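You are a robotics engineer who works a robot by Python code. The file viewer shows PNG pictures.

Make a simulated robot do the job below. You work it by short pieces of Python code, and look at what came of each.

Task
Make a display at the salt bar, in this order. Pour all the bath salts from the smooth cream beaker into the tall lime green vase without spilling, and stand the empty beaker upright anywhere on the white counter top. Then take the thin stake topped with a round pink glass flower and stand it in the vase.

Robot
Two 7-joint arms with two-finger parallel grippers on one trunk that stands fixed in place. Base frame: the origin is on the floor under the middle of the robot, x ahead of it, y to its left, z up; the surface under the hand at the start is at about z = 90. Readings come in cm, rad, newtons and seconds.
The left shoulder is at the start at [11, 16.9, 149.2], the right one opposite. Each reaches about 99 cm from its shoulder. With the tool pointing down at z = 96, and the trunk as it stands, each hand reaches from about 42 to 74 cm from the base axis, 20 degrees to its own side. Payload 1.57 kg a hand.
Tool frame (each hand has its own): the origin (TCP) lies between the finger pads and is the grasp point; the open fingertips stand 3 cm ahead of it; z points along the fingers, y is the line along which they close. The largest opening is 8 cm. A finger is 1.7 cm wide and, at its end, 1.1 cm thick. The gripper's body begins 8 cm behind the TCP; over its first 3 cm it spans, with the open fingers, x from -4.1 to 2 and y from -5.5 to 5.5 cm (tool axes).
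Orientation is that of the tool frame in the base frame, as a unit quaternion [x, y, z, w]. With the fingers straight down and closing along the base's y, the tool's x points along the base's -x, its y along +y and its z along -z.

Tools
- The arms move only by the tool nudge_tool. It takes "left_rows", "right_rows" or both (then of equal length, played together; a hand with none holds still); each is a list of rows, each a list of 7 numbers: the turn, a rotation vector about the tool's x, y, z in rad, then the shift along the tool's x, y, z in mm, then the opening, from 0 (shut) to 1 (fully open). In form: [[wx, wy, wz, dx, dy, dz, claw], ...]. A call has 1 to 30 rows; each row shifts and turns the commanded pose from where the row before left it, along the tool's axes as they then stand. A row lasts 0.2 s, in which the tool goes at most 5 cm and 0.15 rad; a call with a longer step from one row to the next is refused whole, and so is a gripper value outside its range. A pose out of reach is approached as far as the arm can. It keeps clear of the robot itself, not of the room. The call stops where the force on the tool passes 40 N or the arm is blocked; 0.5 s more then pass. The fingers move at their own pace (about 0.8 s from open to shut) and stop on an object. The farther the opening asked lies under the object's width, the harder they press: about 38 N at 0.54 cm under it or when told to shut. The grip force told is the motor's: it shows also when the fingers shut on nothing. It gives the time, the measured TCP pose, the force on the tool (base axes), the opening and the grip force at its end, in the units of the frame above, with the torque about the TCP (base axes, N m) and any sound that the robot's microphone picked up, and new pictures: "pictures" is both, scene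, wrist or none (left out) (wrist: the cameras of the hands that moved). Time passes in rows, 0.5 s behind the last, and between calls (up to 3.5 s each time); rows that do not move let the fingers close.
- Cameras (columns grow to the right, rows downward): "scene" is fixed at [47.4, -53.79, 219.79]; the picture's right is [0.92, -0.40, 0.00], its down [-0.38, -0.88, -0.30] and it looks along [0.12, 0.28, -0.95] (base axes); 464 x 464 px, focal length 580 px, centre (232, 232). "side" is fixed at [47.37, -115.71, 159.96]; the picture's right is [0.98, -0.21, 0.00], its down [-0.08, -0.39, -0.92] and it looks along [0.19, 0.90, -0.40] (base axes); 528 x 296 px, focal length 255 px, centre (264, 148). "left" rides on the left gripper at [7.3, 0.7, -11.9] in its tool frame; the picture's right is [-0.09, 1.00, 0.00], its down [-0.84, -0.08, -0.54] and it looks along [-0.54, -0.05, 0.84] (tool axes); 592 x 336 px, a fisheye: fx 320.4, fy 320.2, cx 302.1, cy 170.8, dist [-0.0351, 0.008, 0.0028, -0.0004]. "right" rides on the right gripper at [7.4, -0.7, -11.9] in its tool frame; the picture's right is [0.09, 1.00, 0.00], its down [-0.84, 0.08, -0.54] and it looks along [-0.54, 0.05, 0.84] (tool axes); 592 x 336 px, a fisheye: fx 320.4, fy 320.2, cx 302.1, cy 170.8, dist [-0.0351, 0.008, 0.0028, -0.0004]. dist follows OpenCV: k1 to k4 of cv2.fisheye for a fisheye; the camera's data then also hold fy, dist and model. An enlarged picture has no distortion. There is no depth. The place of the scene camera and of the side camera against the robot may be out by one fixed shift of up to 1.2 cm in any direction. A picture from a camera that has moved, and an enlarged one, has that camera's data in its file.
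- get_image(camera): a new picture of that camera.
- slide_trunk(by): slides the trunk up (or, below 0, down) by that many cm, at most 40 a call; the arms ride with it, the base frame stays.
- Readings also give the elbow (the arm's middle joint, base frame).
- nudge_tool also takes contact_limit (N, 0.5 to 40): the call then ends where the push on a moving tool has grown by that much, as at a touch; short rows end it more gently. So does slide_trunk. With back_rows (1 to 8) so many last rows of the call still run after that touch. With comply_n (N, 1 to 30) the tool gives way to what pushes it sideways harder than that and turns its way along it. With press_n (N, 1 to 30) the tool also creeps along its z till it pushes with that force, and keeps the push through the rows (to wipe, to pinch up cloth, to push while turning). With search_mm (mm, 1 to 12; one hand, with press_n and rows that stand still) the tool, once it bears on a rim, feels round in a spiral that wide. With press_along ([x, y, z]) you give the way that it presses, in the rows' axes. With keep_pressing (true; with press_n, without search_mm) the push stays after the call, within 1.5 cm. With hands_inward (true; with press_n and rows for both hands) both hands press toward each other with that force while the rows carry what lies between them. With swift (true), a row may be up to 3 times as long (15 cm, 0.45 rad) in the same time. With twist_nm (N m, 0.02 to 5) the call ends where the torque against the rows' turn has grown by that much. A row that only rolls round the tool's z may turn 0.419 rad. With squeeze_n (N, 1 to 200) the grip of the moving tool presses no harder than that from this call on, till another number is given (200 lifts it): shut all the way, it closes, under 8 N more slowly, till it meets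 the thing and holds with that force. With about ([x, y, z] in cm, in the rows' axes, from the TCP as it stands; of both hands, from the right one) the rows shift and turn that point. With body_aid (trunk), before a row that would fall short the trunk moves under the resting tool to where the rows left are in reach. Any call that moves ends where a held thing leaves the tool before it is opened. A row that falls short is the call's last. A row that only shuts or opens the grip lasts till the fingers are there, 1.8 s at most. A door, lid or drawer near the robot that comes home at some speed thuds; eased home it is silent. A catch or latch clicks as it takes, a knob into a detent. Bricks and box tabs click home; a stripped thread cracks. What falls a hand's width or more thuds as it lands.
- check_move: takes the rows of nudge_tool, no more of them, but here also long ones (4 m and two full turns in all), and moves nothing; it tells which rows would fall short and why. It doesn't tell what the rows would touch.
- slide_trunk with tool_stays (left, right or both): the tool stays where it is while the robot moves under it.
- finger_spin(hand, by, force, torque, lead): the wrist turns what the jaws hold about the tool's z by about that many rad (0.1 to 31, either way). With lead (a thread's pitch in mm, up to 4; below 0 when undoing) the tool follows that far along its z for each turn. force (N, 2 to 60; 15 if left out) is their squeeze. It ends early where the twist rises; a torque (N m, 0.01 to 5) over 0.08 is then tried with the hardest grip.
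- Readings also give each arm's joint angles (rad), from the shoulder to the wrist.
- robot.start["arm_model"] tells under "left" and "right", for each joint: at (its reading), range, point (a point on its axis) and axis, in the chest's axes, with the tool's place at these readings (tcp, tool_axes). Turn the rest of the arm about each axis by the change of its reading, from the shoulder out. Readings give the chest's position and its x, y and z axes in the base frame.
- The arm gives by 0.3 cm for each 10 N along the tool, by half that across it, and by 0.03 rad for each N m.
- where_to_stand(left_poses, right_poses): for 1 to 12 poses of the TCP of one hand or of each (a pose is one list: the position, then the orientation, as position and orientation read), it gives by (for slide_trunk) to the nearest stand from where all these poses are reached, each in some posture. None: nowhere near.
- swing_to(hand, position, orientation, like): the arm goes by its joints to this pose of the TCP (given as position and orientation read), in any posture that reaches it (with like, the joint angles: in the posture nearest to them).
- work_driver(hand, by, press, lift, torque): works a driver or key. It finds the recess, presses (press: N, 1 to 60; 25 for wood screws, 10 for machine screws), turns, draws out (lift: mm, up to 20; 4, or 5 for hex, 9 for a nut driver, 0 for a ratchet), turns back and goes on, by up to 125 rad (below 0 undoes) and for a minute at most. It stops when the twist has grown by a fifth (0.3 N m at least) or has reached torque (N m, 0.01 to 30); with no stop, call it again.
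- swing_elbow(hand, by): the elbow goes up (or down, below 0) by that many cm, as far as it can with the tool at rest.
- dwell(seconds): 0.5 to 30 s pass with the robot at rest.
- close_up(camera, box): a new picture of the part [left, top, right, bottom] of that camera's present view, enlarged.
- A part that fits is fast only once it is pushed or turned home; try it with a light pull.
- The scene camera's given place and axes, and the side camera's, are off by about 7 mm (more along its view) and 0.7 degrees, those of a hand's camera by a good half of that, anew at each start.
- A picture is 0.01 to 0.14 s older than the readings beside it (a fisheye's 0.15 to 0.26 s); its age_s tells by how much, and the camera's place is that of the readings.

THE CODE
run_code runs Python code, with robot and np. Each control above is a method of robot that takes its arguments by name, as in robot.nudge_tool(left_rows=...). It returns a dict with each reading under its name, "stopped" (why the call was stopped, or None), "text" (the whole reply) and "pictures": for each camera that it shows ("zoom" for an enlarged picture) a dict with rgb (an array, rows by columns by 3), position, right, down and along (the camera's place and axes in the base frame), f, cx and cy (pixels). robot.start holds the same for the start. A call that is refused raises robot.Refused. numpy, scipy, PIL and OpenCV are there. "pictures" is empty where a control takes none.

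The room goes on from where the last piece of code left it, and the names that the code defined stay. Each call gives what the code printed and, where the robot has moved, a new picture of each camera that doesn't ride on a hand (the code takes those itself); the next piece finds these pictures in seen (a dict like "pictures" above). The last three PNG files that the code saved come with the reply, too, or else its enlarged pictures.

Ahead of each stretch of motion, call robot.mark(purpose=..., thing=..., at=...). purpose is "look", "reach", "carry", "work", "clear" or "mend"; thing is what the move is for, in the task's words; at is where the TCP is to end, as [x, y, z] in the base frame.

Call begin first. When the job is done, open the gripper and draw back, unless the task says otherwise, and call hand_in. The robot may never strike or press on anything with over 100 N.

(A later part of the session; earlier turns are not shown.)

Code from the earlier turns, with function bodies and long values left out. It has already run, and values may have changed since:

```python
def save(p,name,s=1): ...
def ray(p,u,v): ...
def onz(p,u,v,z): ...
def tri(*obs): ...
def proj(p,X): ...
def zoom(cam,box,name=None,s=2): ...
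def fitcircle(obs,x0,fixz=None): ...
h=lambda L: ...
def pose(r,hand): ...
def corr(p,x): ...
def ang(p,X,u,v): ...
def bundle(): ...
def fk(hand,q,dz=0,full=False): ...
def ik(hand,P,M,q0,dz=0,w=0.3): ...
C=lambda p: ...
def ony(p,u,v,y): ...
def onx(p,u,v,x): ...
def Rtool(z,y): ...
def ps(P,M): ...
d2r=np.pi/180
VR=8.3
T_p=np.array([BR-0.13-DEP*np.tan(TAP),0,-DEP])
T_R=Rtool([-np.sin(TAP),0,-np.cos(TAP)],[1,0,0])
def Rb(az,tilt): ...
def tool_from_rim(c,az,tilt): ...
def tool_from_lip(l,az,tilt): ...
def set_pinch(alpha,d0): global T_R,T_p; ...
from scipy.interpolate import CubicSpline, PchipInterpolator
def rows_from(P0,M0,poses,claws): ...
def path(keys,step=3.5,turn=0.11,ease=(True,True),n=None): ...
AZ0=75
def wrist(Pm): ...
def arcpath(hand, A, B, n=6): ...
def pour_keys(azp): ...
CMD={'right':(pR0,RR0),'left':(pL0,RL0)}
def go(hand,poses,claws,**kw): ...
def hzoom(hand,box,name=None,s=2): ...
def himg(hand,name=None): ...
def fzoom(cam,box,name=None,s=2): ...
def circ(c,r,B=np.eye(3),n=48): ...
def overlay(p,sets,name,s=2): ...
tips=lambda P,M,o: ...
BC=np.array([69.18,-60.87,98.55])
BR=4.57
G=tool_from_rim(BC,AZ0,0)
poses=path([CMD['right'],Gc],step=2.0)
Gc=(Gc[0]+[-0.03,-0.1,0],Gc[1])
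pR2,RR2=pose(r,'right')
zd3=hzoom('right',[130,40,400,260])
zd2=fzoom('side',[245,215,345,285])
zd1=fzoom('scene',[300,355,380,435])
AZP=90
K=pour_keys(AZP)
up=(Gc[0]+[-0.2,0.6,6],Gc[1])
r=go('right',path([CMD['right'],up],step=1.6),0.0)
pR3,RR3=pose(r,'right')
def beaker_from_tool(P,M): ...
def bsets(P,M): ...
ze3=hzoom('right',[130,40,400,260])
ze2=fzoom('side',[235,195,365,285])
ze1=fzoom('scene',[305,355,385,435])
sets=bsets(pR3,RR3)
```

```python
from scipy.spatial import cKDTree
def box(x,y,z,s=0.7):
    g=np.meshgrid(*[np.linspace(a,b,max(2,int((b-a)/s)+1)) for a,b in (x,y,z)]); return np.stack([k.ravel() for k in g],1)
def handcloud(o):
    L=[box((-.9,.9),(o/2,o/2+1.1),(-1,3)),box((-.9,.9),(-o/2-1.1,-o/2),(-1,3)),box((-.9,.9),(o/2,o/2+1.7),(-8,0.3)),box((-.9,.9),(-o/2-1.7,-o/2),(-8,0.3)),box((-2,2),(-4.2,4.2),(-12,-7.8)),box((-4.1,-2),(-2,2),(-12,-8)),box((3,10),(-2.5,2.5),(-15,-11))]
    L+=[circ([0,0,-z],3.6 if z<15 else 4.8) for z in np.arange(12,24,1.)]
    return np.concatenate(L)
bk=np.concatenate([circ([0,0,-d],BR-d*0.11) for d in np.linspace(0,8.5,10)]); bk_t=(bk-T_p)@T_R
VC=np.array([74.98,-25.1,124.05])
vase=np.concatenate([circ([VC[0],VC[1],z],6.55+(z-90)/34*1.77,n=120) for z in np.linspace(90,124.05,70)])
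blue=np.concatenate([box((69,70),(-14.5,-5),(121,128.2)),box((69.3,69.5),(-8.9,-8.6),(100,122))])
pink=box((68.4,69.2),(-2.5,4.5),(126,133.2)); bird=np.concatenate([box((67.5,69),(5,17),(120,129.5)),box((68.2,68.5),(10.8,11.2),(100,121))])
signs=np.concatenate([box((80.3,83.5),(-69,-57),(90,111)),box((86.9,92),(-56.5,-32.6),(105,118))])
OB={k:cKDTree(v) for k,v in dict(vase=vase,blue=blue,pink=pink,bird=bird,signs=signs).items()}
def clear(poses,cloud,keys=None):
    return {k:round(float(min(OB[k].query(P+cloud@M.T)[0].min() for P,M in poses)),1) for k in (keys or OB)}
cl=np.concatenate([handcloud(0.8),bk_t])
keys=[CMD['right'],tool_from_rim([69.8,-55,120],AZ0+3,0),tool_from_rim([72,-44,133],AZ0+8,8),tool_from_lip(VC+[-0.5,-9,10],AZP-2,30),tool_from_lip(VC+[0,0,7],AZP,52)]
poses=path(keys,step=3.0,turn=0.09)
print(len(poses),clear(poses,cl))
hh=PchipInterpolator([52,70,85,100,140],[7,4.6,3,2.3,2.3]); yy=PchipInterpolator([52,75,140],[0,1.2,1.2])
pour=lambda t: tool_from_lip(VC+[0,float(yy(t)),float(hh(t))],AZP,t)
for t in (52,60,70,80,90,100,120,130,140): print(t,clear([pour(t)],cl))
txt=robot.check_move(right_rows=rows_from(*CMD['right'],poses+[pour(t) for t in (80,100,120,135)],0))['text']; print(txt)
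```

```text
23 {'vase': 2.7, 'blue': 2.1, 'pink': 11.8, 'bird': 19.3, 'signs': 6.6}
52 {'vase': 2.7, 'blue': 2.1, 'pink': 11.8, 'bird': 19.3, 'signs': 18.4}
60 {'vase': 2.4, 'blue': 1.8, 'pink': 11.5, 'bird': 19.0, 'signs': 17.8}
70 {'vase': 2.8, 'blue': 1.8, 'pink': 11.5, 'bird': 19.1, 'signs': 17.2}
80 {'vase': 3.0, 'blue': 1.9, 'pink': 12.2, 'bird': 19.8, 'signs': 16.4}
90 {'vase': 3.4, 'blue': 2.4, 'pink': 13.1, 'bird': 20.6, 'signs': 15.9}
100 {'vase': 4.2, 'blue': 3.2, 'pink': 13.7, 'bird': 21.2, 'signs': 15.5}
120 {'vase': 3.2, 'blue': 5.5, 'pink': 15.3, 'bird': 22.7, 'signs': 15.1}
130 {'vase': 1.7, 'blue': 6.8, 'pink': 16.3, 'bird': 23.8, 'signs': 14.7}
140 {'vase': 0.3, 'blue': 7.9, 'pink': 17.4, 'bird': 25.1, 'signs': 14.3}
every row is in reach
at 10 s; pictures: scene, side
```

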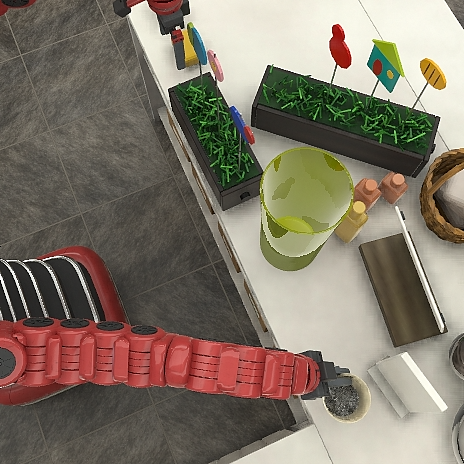

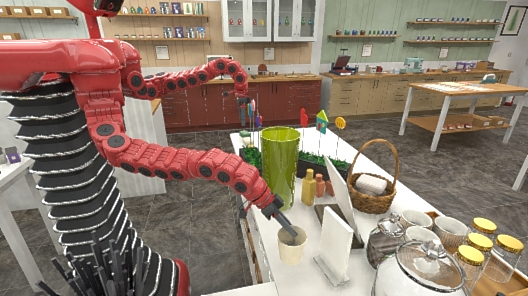

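```python
AZP=80; eP=np.array([np.cos(AZP*d2r),np.sin(AZP*d2r),0])
hh=PchipInterpolator([45,70,85,100,120,140],[8.2,4.8,3,2.2,2.4,4.0]); yy=PchipInterpolator([45,75,100,140],[-2,0,1,1])
pour=lambda t: tool_from_lip(VC+eP*float(yy(t))+[0,0,float(hh(t))],AZP,t)
keys=[CMD['right'],tool_from_rim([69.8,-55,120],AZ0+2,0),tool_from_rim([71.5,-44,133],AZ0+4,6),tool_from_lip(VC-eP*9+[0,0,10.5],AZP,25),pour(45)]
poses=path(keys,step=3.0,turn=0.09)
c=clear(poses,cl); print(len(poses),c)
for t in (45,60,70,80,90,100,120,130,140): print(t,clear([pour(t)],cl,['vase','blue']))
txt=robot.check_move(right_rows=rows_from(*CMD['right'],poses+[pour(t) for t in (60,80,100,120,140)],0))['text']; print(txt)
if txt.startswith('every') and min(c.values())>2.3:
    robot.mark(purpose='carry',thing='smooth cream beaker',at=list(map(float,pour(45)[0])))
    r=go('right',poses,0.0)
    pR4,RR4=pose(r,'right')
    zf3=himg('right'); zf2=fzoom('side',[195,65,355,165]); zf1=fzoom('scene',[210,95,380,265])
    sets=bsets(pR4,RR4)+[(circ(VC,VR),'magenta')]
    overlay(zf3,sets,'a.png');overlay(zf1,sets,'b.png');overlay(zf2,sets,'c.png')
```

```text
23 {'vase': 3.3, 'blue': 4.1, 'pink': 14.1, 'bird': 21.4, 'signs': 6.5}
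45 {'vase': 4.3, 'blue': 4.1}
60 {'vase': 3.0, 'blue': 3.5}
70 {'vase': 2.8, 'blue': 3.5}
80 {'vase': 3.0, 'blue': 3.6}
90 {'vase': 3.5, 'blue': 3.8}
100 {'vase': 4.2, 'blue': 4.3}
120 {'vase': 3.4, 'blue': 6.3}
130 {'vase': 2.4, 'blue': 7.6}
140 {'vase': 1.7, 'blue': 8.9}
every row is in reach
stopped None rows 23 err [-0.119  0.153  0.056] [-0.002 -0.001  0.001]
time: 15.7
right_position: [75.21, -20.41, 138.05]
right_orientation: [0.19, 0.873, 0.284, 0.349]
right_contact_force: [0.0, 0.2, -2.6]
right_moment: [-0.04, 0.0, -0.02]
right_opening: 0.79
right_grip_force: 28.0
right_joint angles: [0.965, 0.475, -0.52, 0.298, 0.241, -0.604, 0.606]
right_elbow: [43.96, -29.55, 138.51]
right joints allow a turn about the tool's z of: [2.269, -3.665]
trunk travel left (down, up): [-80.5, 8.5]
chest position: [0.45, -0.08, 140.63]
at 16 s; pictures: scene, side, a.png, b.png, c.png
```

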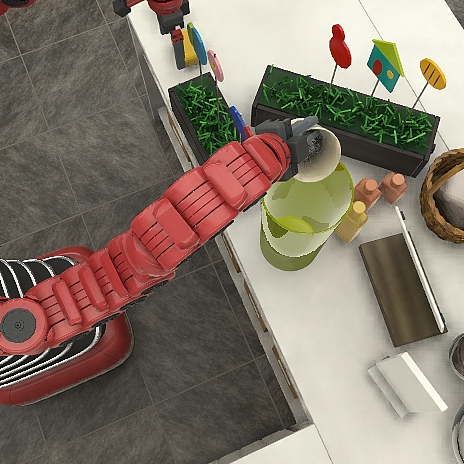

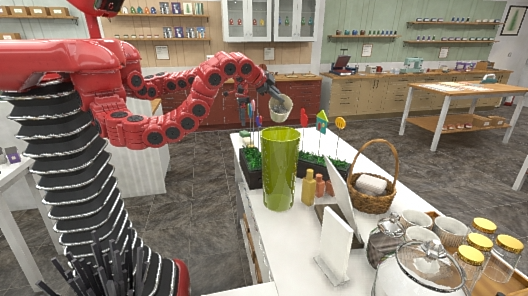

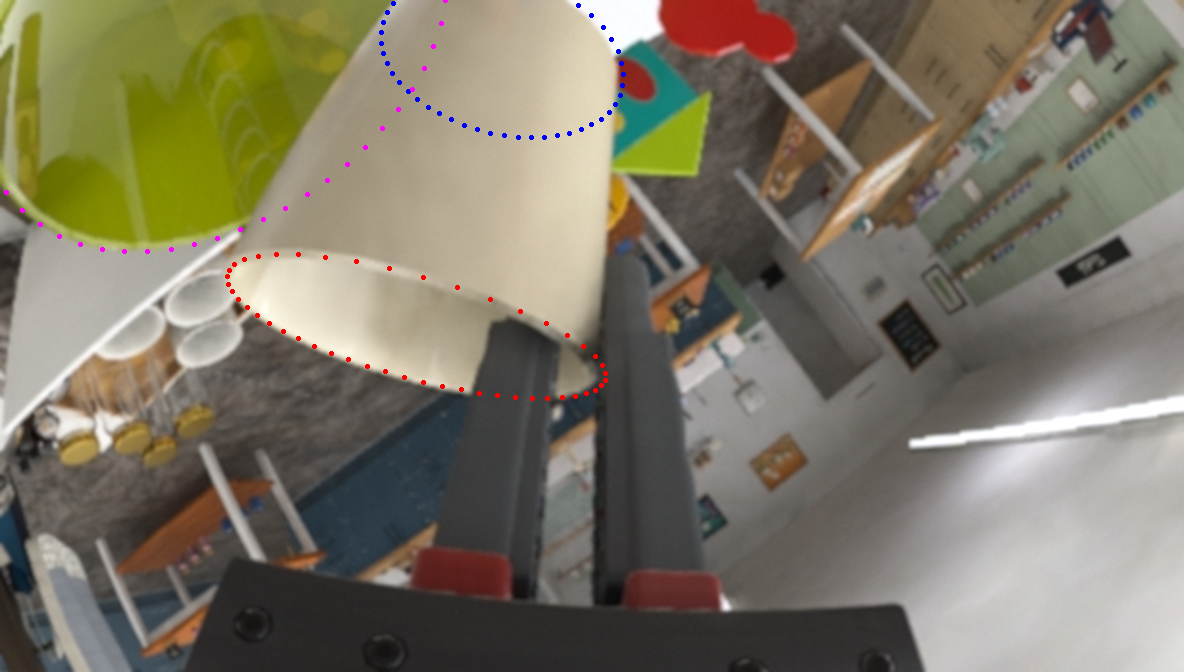

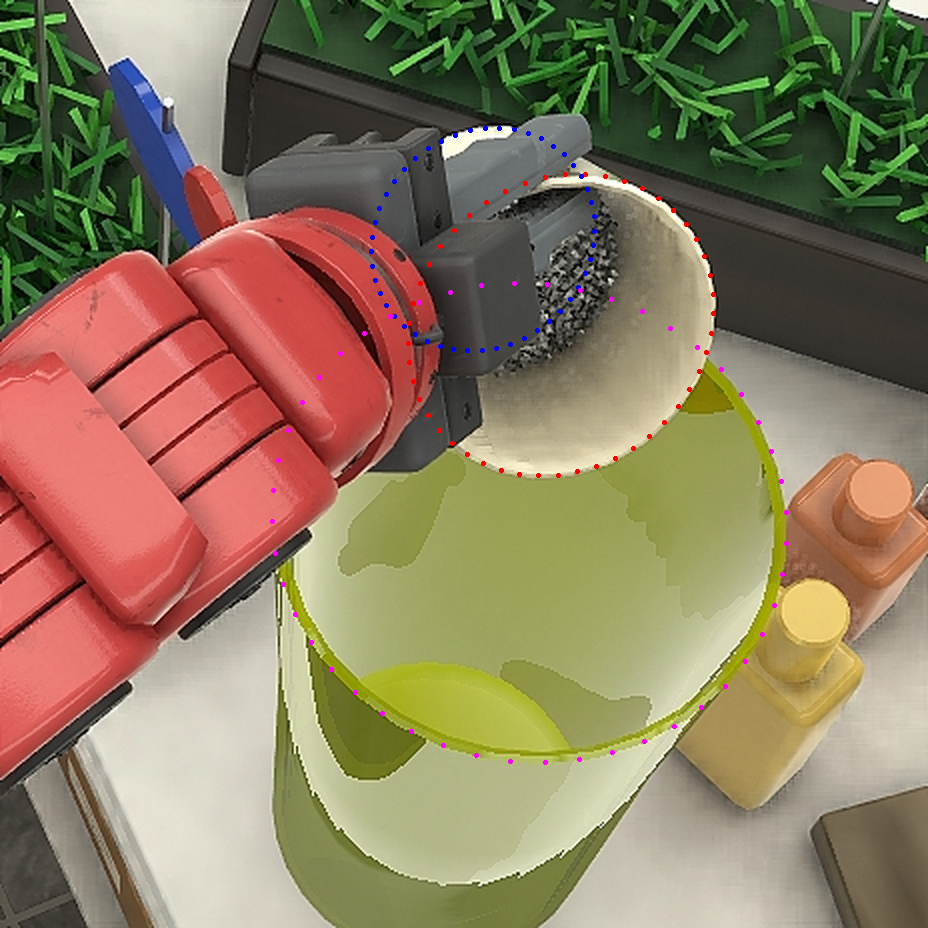

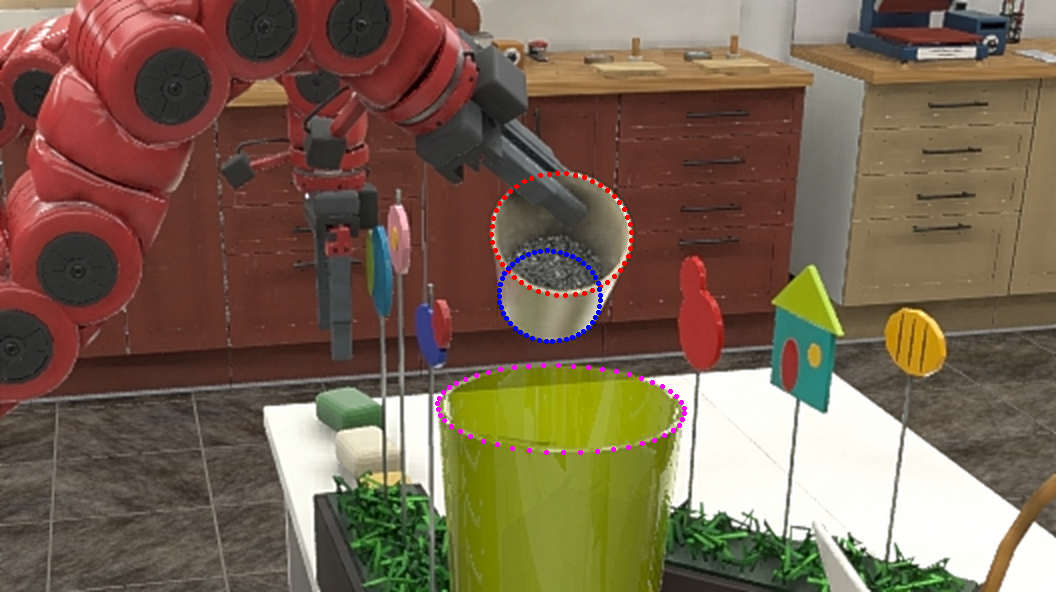

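```python
ts=[47,51,55,59,63,67,71,74.5,77.5,80]+list(np.linspace(82,116,20))
poses=[pour(t) for t in ts]
txt=robot.check_move(right_rows=rows_from(*CMD['right'],poses,0))['text']; print(txt)
if txt.startswith('every'):
    robot.mark(purpose='work',thing='pour the bath salts into the tall lime green vase',at=list(map(float,pour(128)[0])))
    r=go('right',poses,0.0)
    pR4,RR4=pose(r,'right')
    zf3=himg('right','a.png'); zf2=fzoom('side',[215,85,335,160],'c.png'); zf1=fzoom('scene',[210,105,390,285],'b.png')
```

```text
every row is in reach
stopped None rows 30 err [-0.102  0.023  0.104] [-0.006  0.     0.001]
time: 22.0
right_position: [74.04, -27.27, 134.53]
right_orientation: [0.325, 0.515, 0.748, 0.263]
right_contact_force: [-0.4, 0.3, -1.6]
right_moment: [-0.09, 0.02, 0.01]
right_opening: 0.82
right_grip_force: 28.1
right_joint angles: [1.211, 0.264, -0.504, 0.244, 1.04, -0.422, 0.557]
right_elbow: [39.01, -33.67, 120.49]
right joints allow a turn about the tool's z of: [2.618, -3.665]
trunk travel left (down, up): [-80.5, 8.5]
chest position: [0.41, -0.09, 140.63]
at 23 s; pictures: scene, side, a.png, c.png, b.png
```

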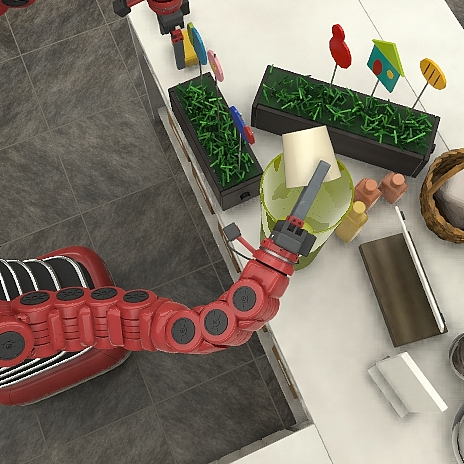

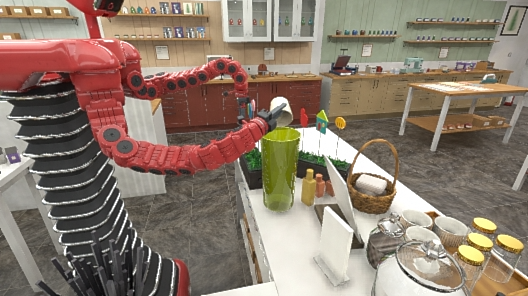

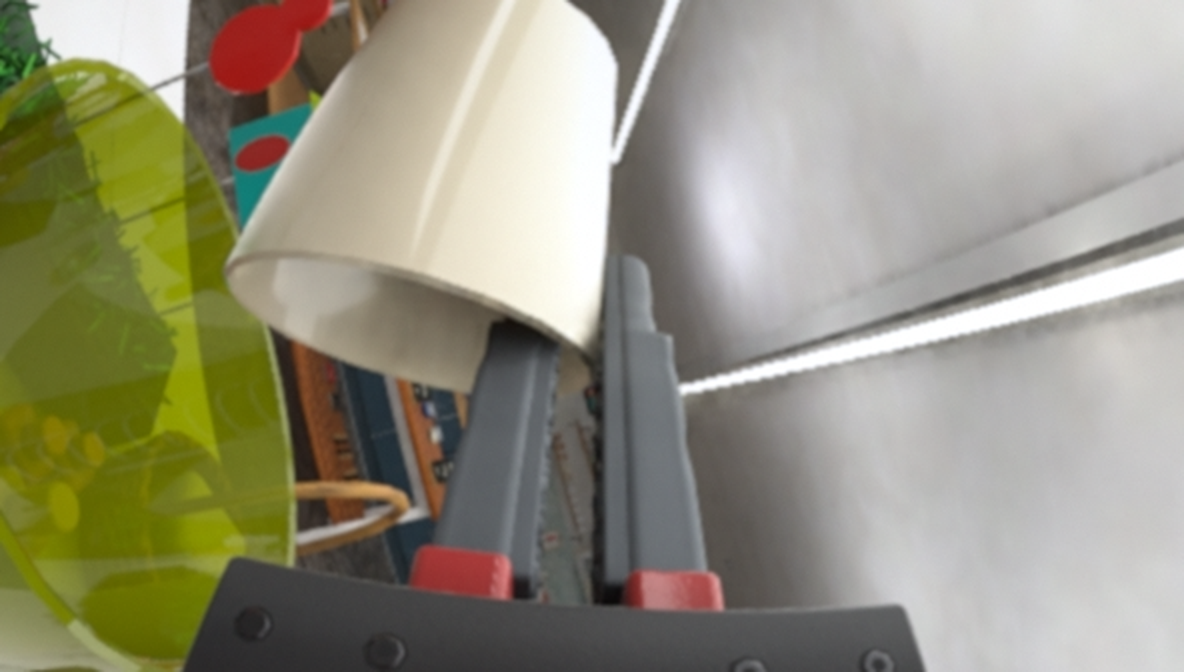

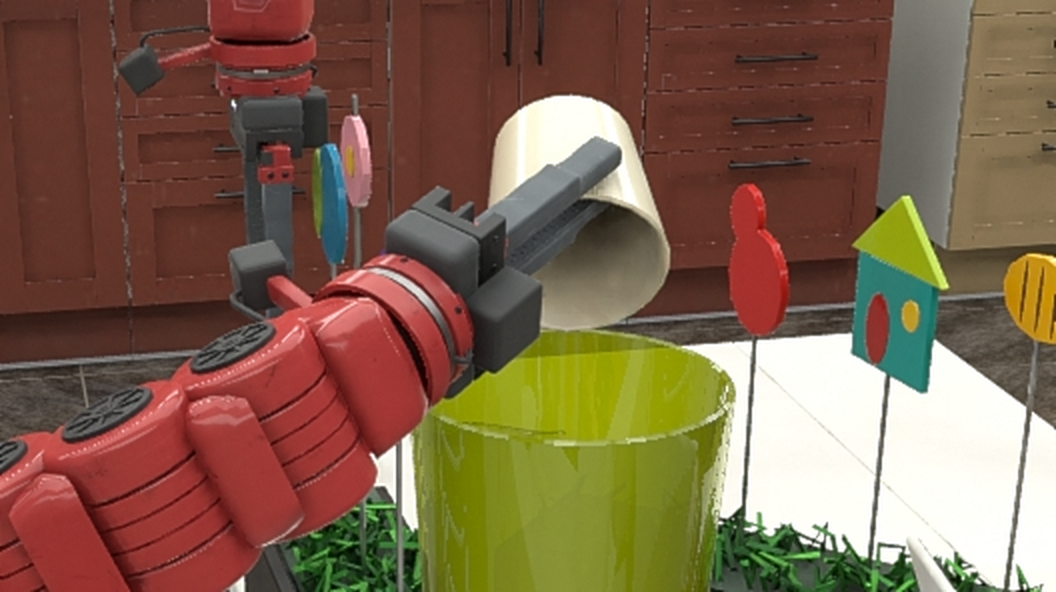

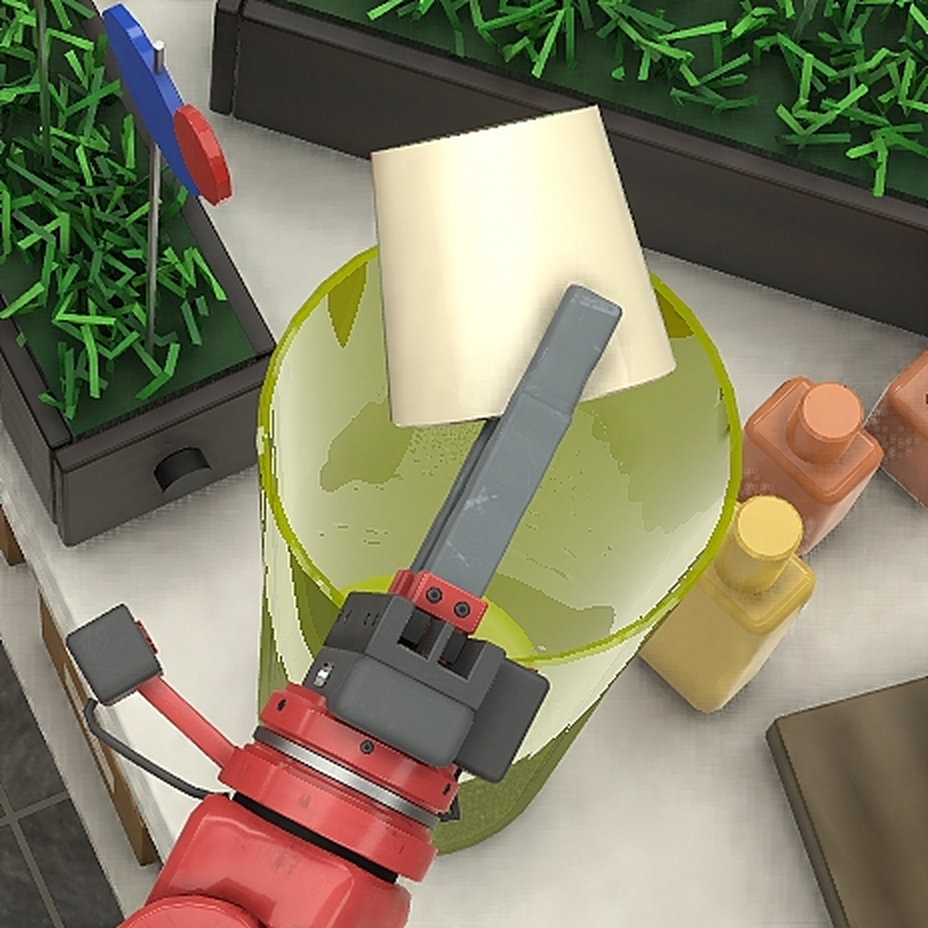

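```python
ts=[118,121,124,126.5,128,128,128,128,128,128,126,121,114,107,100,93,86,79,73,69,67]
poses=[pour(t) for t in ts]
txt=robot.check_move(right_rows=rows_from(*CMD['right'],poses,0))['text']; print(txt)
if txt.startswith('every'):
    r=go('right',poses,0.0)
    zf2=fzoom('side',[240,88,328,138],'a.png'); zf4=fzoom('side',[225,165,345,235],'b.png'); zf1=fzoom('scene',[210,125,400,315],'c.png')
```

```text
every row is in reach
stopped None rows 21 err [0.156 0.081 0.005] [ 0.001 -0.005 -0.001]
time: 27.7
right_position: [75.3, -21.53, 137.01]
right_orientation: [0.243, 0.79, 0.45, 0.337]
right_contact_force: [-0.1, 0.3, -1.5]
right_moment: [-0.01, 0.02, 0.03]
right_opening: 0.82
right_grip_force: 27.9
right_joint angles: [1.014, 0.391, -0.506, 0.318, 0.442, -0.557, 0.661]
right_elbow: [42.78, -31.95, 132.06]
right joints allow a turn about the tool's z of: [2.269, -3.665]
trunk travel left (down, up): [-80.5, 8.5]
chest position: [0.43, -0.09, 140.59]
at 28 s; pictures: scene, side, a.png, b.png, c.png
```

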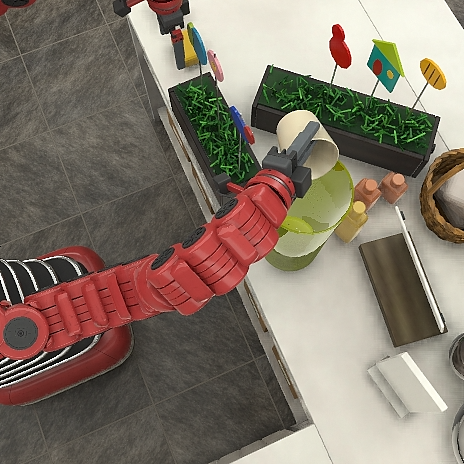

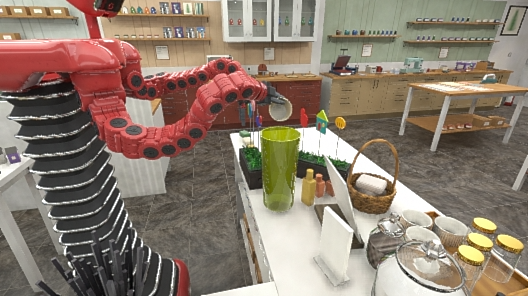

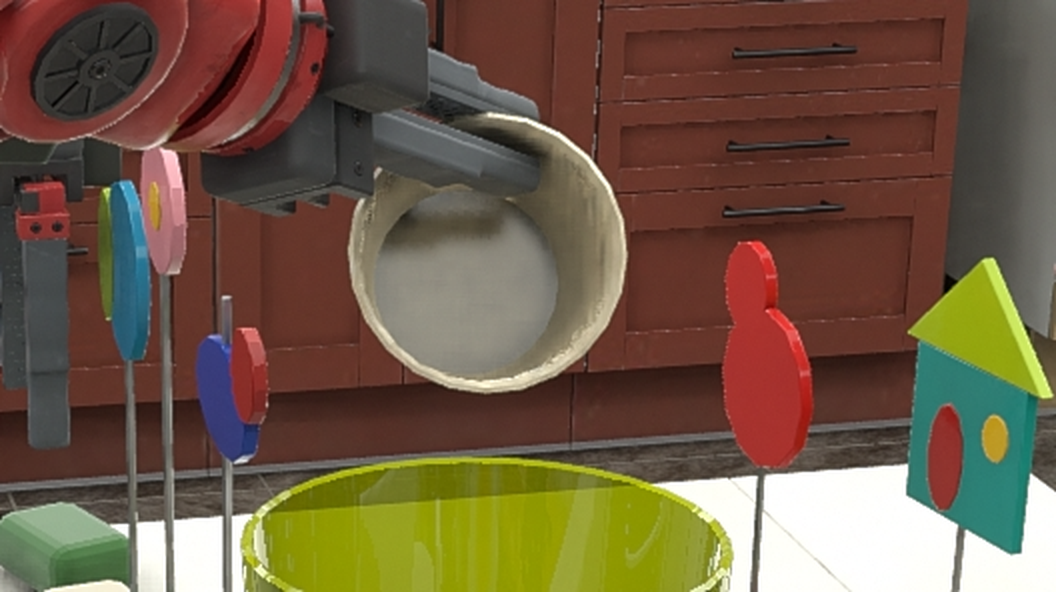

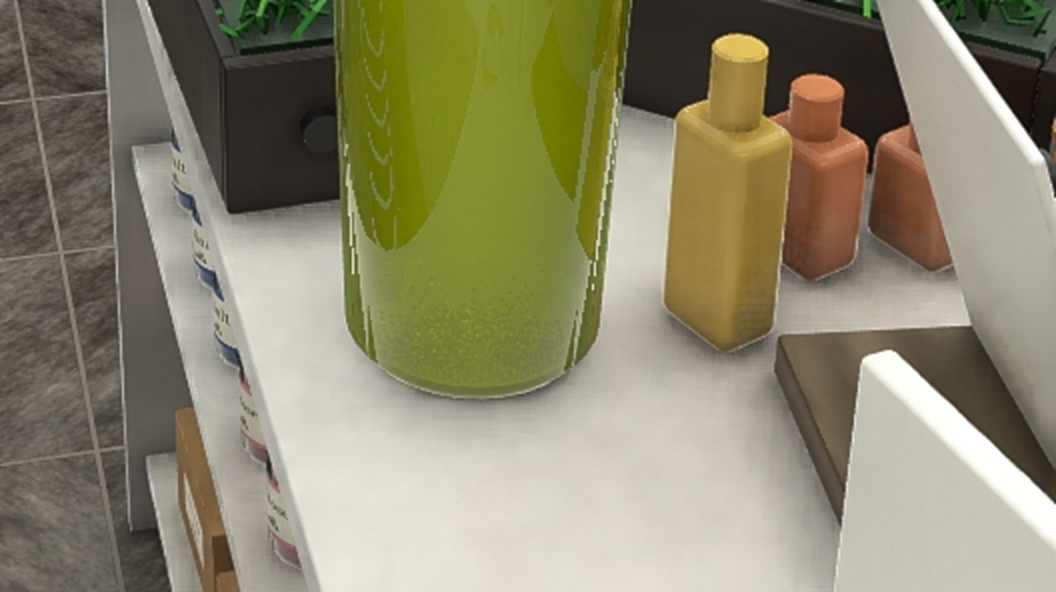

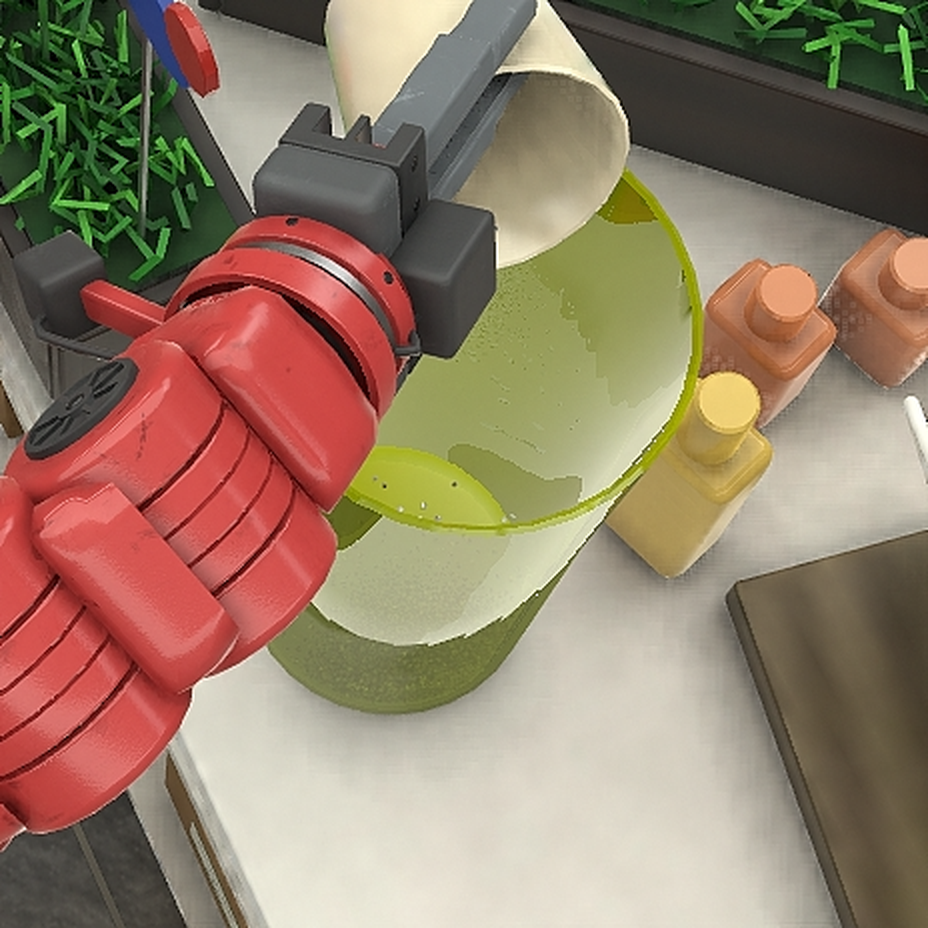

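```python
B2=np.array([71.5,-51,98.55]); AZ2=75
Pd=tool_from_rim(B2,AZ2,0)
keys=[CMD['right'],tool_from_lip(VC-eP*3+[0,0,8.3],AZP,48),tool_from_lip(VC-eP*11+[0,0,10.2],AZP-1,25),tool_from_rim([72,-43,131.5],AZ2+2,5),tool_from_rim([71.5,-49,119],AZ2,0),tool_from_rim(B2+[0,0,7],AZ2,0),tool_from_rim(B2+[0,0,1.0],AZ2,0)]
poses=path(keys,step=3.5,turn=0.11)
c=clear(poses,cl); print(len(poses),c)
txt=robot.check_move(right_rows=rows_from(*CMD['right'],poses+[Pd],0))['text']; print(txt)
if txt.startswith('every') and min(c.values())>2.3:
    robot.mark(purpose='carry',thing='empty beaker to the white counter top',at=list(map(float,Pd[0])))
    r=go('right',poses,0.0)
    if r['stopped'] is None:
        poses=[tool_from_rim(B2+[0,0,z],AZ2,0) for z in (0.7,0.45,0.25,0.1,-0.05,-0.2,-0.3,-0.4)]
        r=go('right',poses,0.0,contact_limit=2.5)
    pR4,RR4=pose(r,'right'); print(beaker_from_tool(pR4,RR4))
    zf3=himg('right'); zf2=fzoom('side',[235,185,365,270]); zf1=fzoom('scene',[285,305,385,405])
    sets=bsets(pR4,RR4)
    overlay(zf3,sets,'a.png');overlay(zf1,sets,'b.png');overlay(zf2,sets,'c.png')
```

```text
22 {'vase': 2.4, 'blue': 3.6, 'pink': 13.2, 'bird': 20.7, 'signs': 6.1}
every row is in reach
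stopped None rows 22 err [ 0.066 -0.143  0.075] [ 0.002  0.002 -0.002]
time: 33.2
right_position: [72.2, -47.06, 99.07]
right_orientation: [0.106, 0.933, -0.093, 0.331]
right_contact_force: [-0.1, 0.1, -1.8]
right_moment: [0.03, -0.03, 0.04]
right_opening: 0.82
right_grip_force: 27.6
right_joint angles: [1.019, 0.251, -0.403, 0.23, -0.45, -0.372, -0.34]
right_elbow: [40.16, -30.89, 116.79]
right joints allow a turn about the tool's z of: [3.316, -5.934]
trunk travel left (down, up): [-80.5, 8.5]
chest position: [0.42, -0.11, 140.63]
stopped stopped in row 8 (right hand): the force on the tool changed by as much as was asked; the commanded pose now lies on the row's line, as far along as the tool got rows 8 err [-0.074 -0.023  0.315] [ 0.002  0.002 -0.002]
time: 35.4
right_position: [72.06, -46.94, 97.91]
right_orientation: [0.106, 0.933, -0.093, 0.331]
right_contact_force: [0.0, 0.3, -0.3]
right_moment: [-0.02, 0.04, -0.01]
right_opening: 0.81
right_grip_force: 27.2
right_joint angles: [1.059, 0.251, -0.419, 0.211, -0.476, -0.353, -0.325]
right_elbow: [40.29, -31.34, 116.01]
right joints allow a turn about the tool's z of: [3.316, -5.934]
trunk travel left (down, up): [-80.6, 8.4]
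chest position: [0.42, -0.1, 140.64]
stopped in row 8 (right hand): the force on the tool changed by as much as was asked; the commanded pose now lies on the row's line, as far along as the tool got
(array([ 71.418, -51.022,  98.459]), array([[ 0.261, -0.965,  0.002],
       [ 0.965,  0.261, -0.002],
       [ 0.001,  0.003,  1.   ]]))
at 35 s; pictures: scene, side, a.png, b.png, c.png
```

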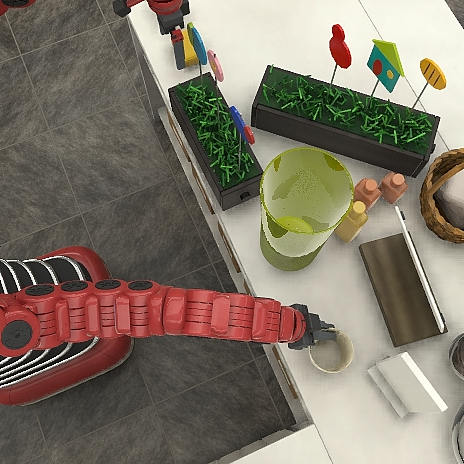

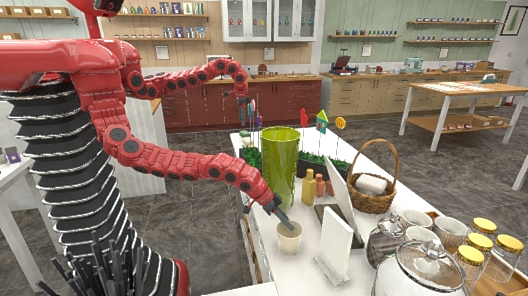

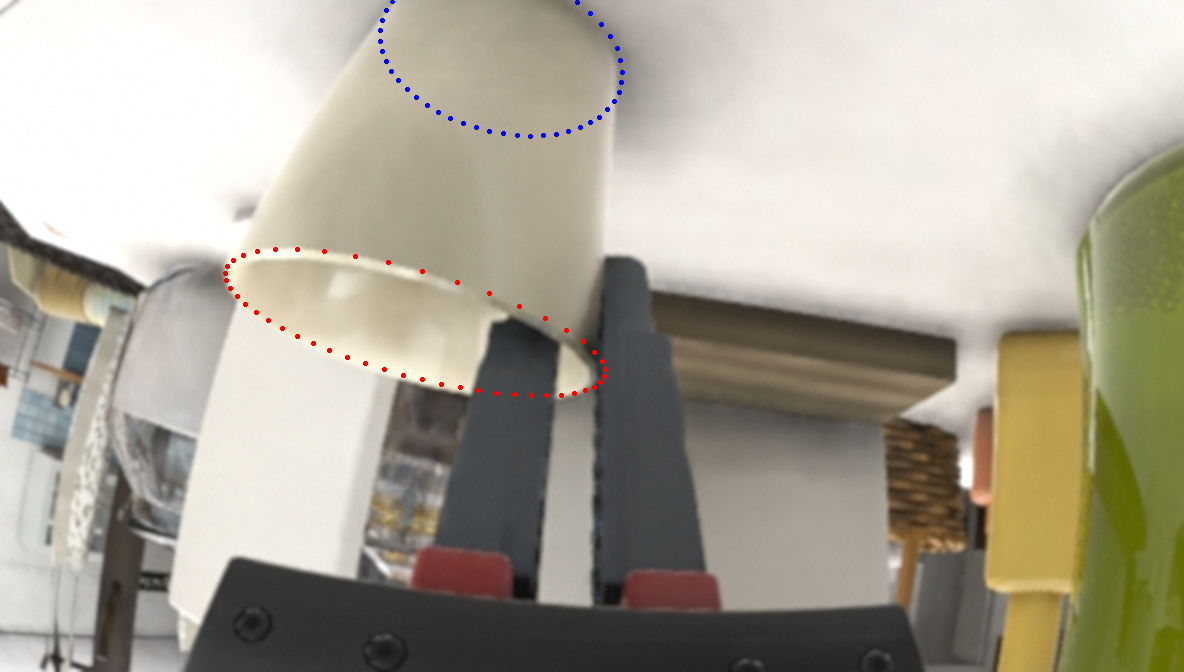

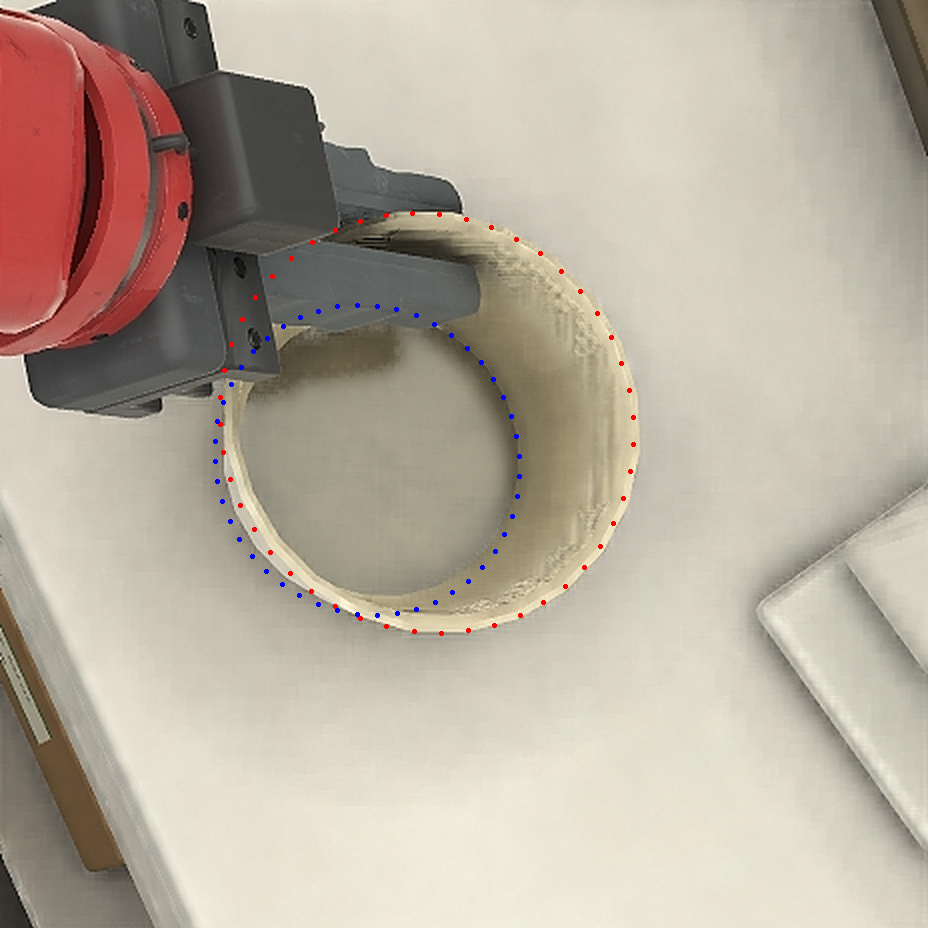

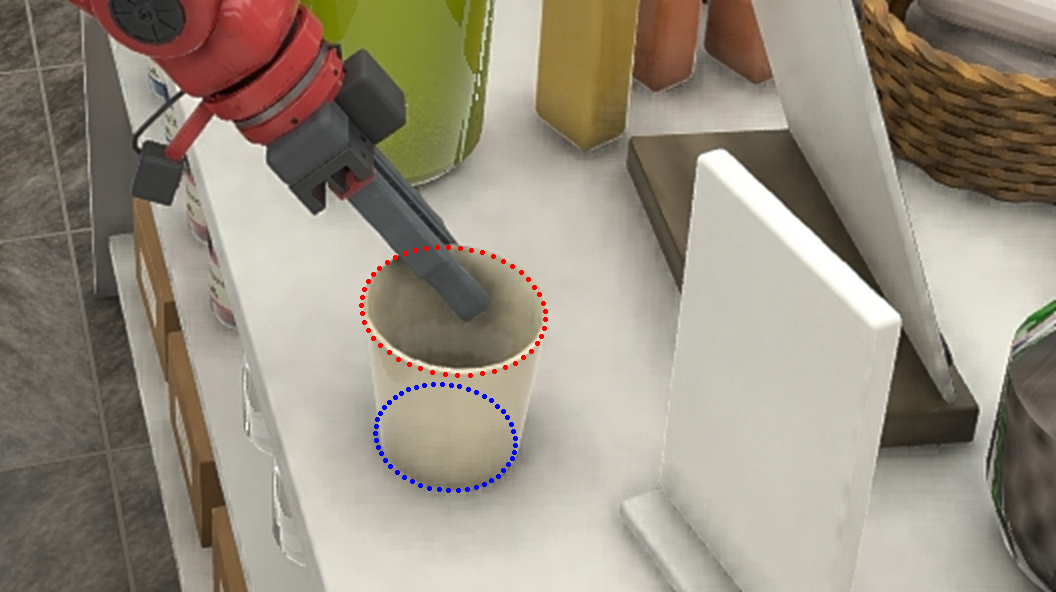

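```python
def Rhp(az,pit): 
    return Rtool([np.cos(pit*d2r)*np.cos(az*d2r),np.cos(pit*d2r)*np.sin(az*d2r),-np.sin(pit*d2r)],[-np.sin(az*d2r),np.cos(az*d2r),0])
def bestik(hand,P,M,dz):
    best=None
    for q0 in ([0.8,0.55,-0.5,0.3,0.2,-0.5,0.3],[0,0.6,0,0.3,0,-0.6,0],[-0.6,0.55,0.4,0.3,0,-0.6,0]):
        q=np.array(q0)
        for k in range(2): q,e1,e2=ik(hand,P,M,q,dz)
        if best is None or e1+20*e2<best[0]-0.01: best=(e1+20*e2,q)
    return best
for hand,y in (('left',16.9),):
  for pit in (10,20,30,40):
    out=[]
    for rad in (50,55,60,65,70,75):
        lo,hi=130,175
        for k in range(6):
            m=(lo+hi)/2
            if bestik(hand,np.array([11+rad,y,m])-Rhp(0,pit)[:,2]*1.5,Rhp(0,pit),0)[0]<0.15: lo=m
            else: hi=m
        out.append(round(lo))
    print(pit,out)
zs4=fzoom('scene',[160,0,250,90],'a.png'); zs5=fzoom('side',[205,92,305,148],'b.png'); zv4=hzoom('right',[440,20,592,230],'c.png')
```

```text
10 [130, 130, 159, 162, 162, 158]
20 [130, 136, 142, 155, 157, 153]
30 [130, 130, 133, 150, 152, 148]
40 [130, 130, 130, 144, 147, 141]
at 35 s; pictures: a.png, b.png, c.png
```

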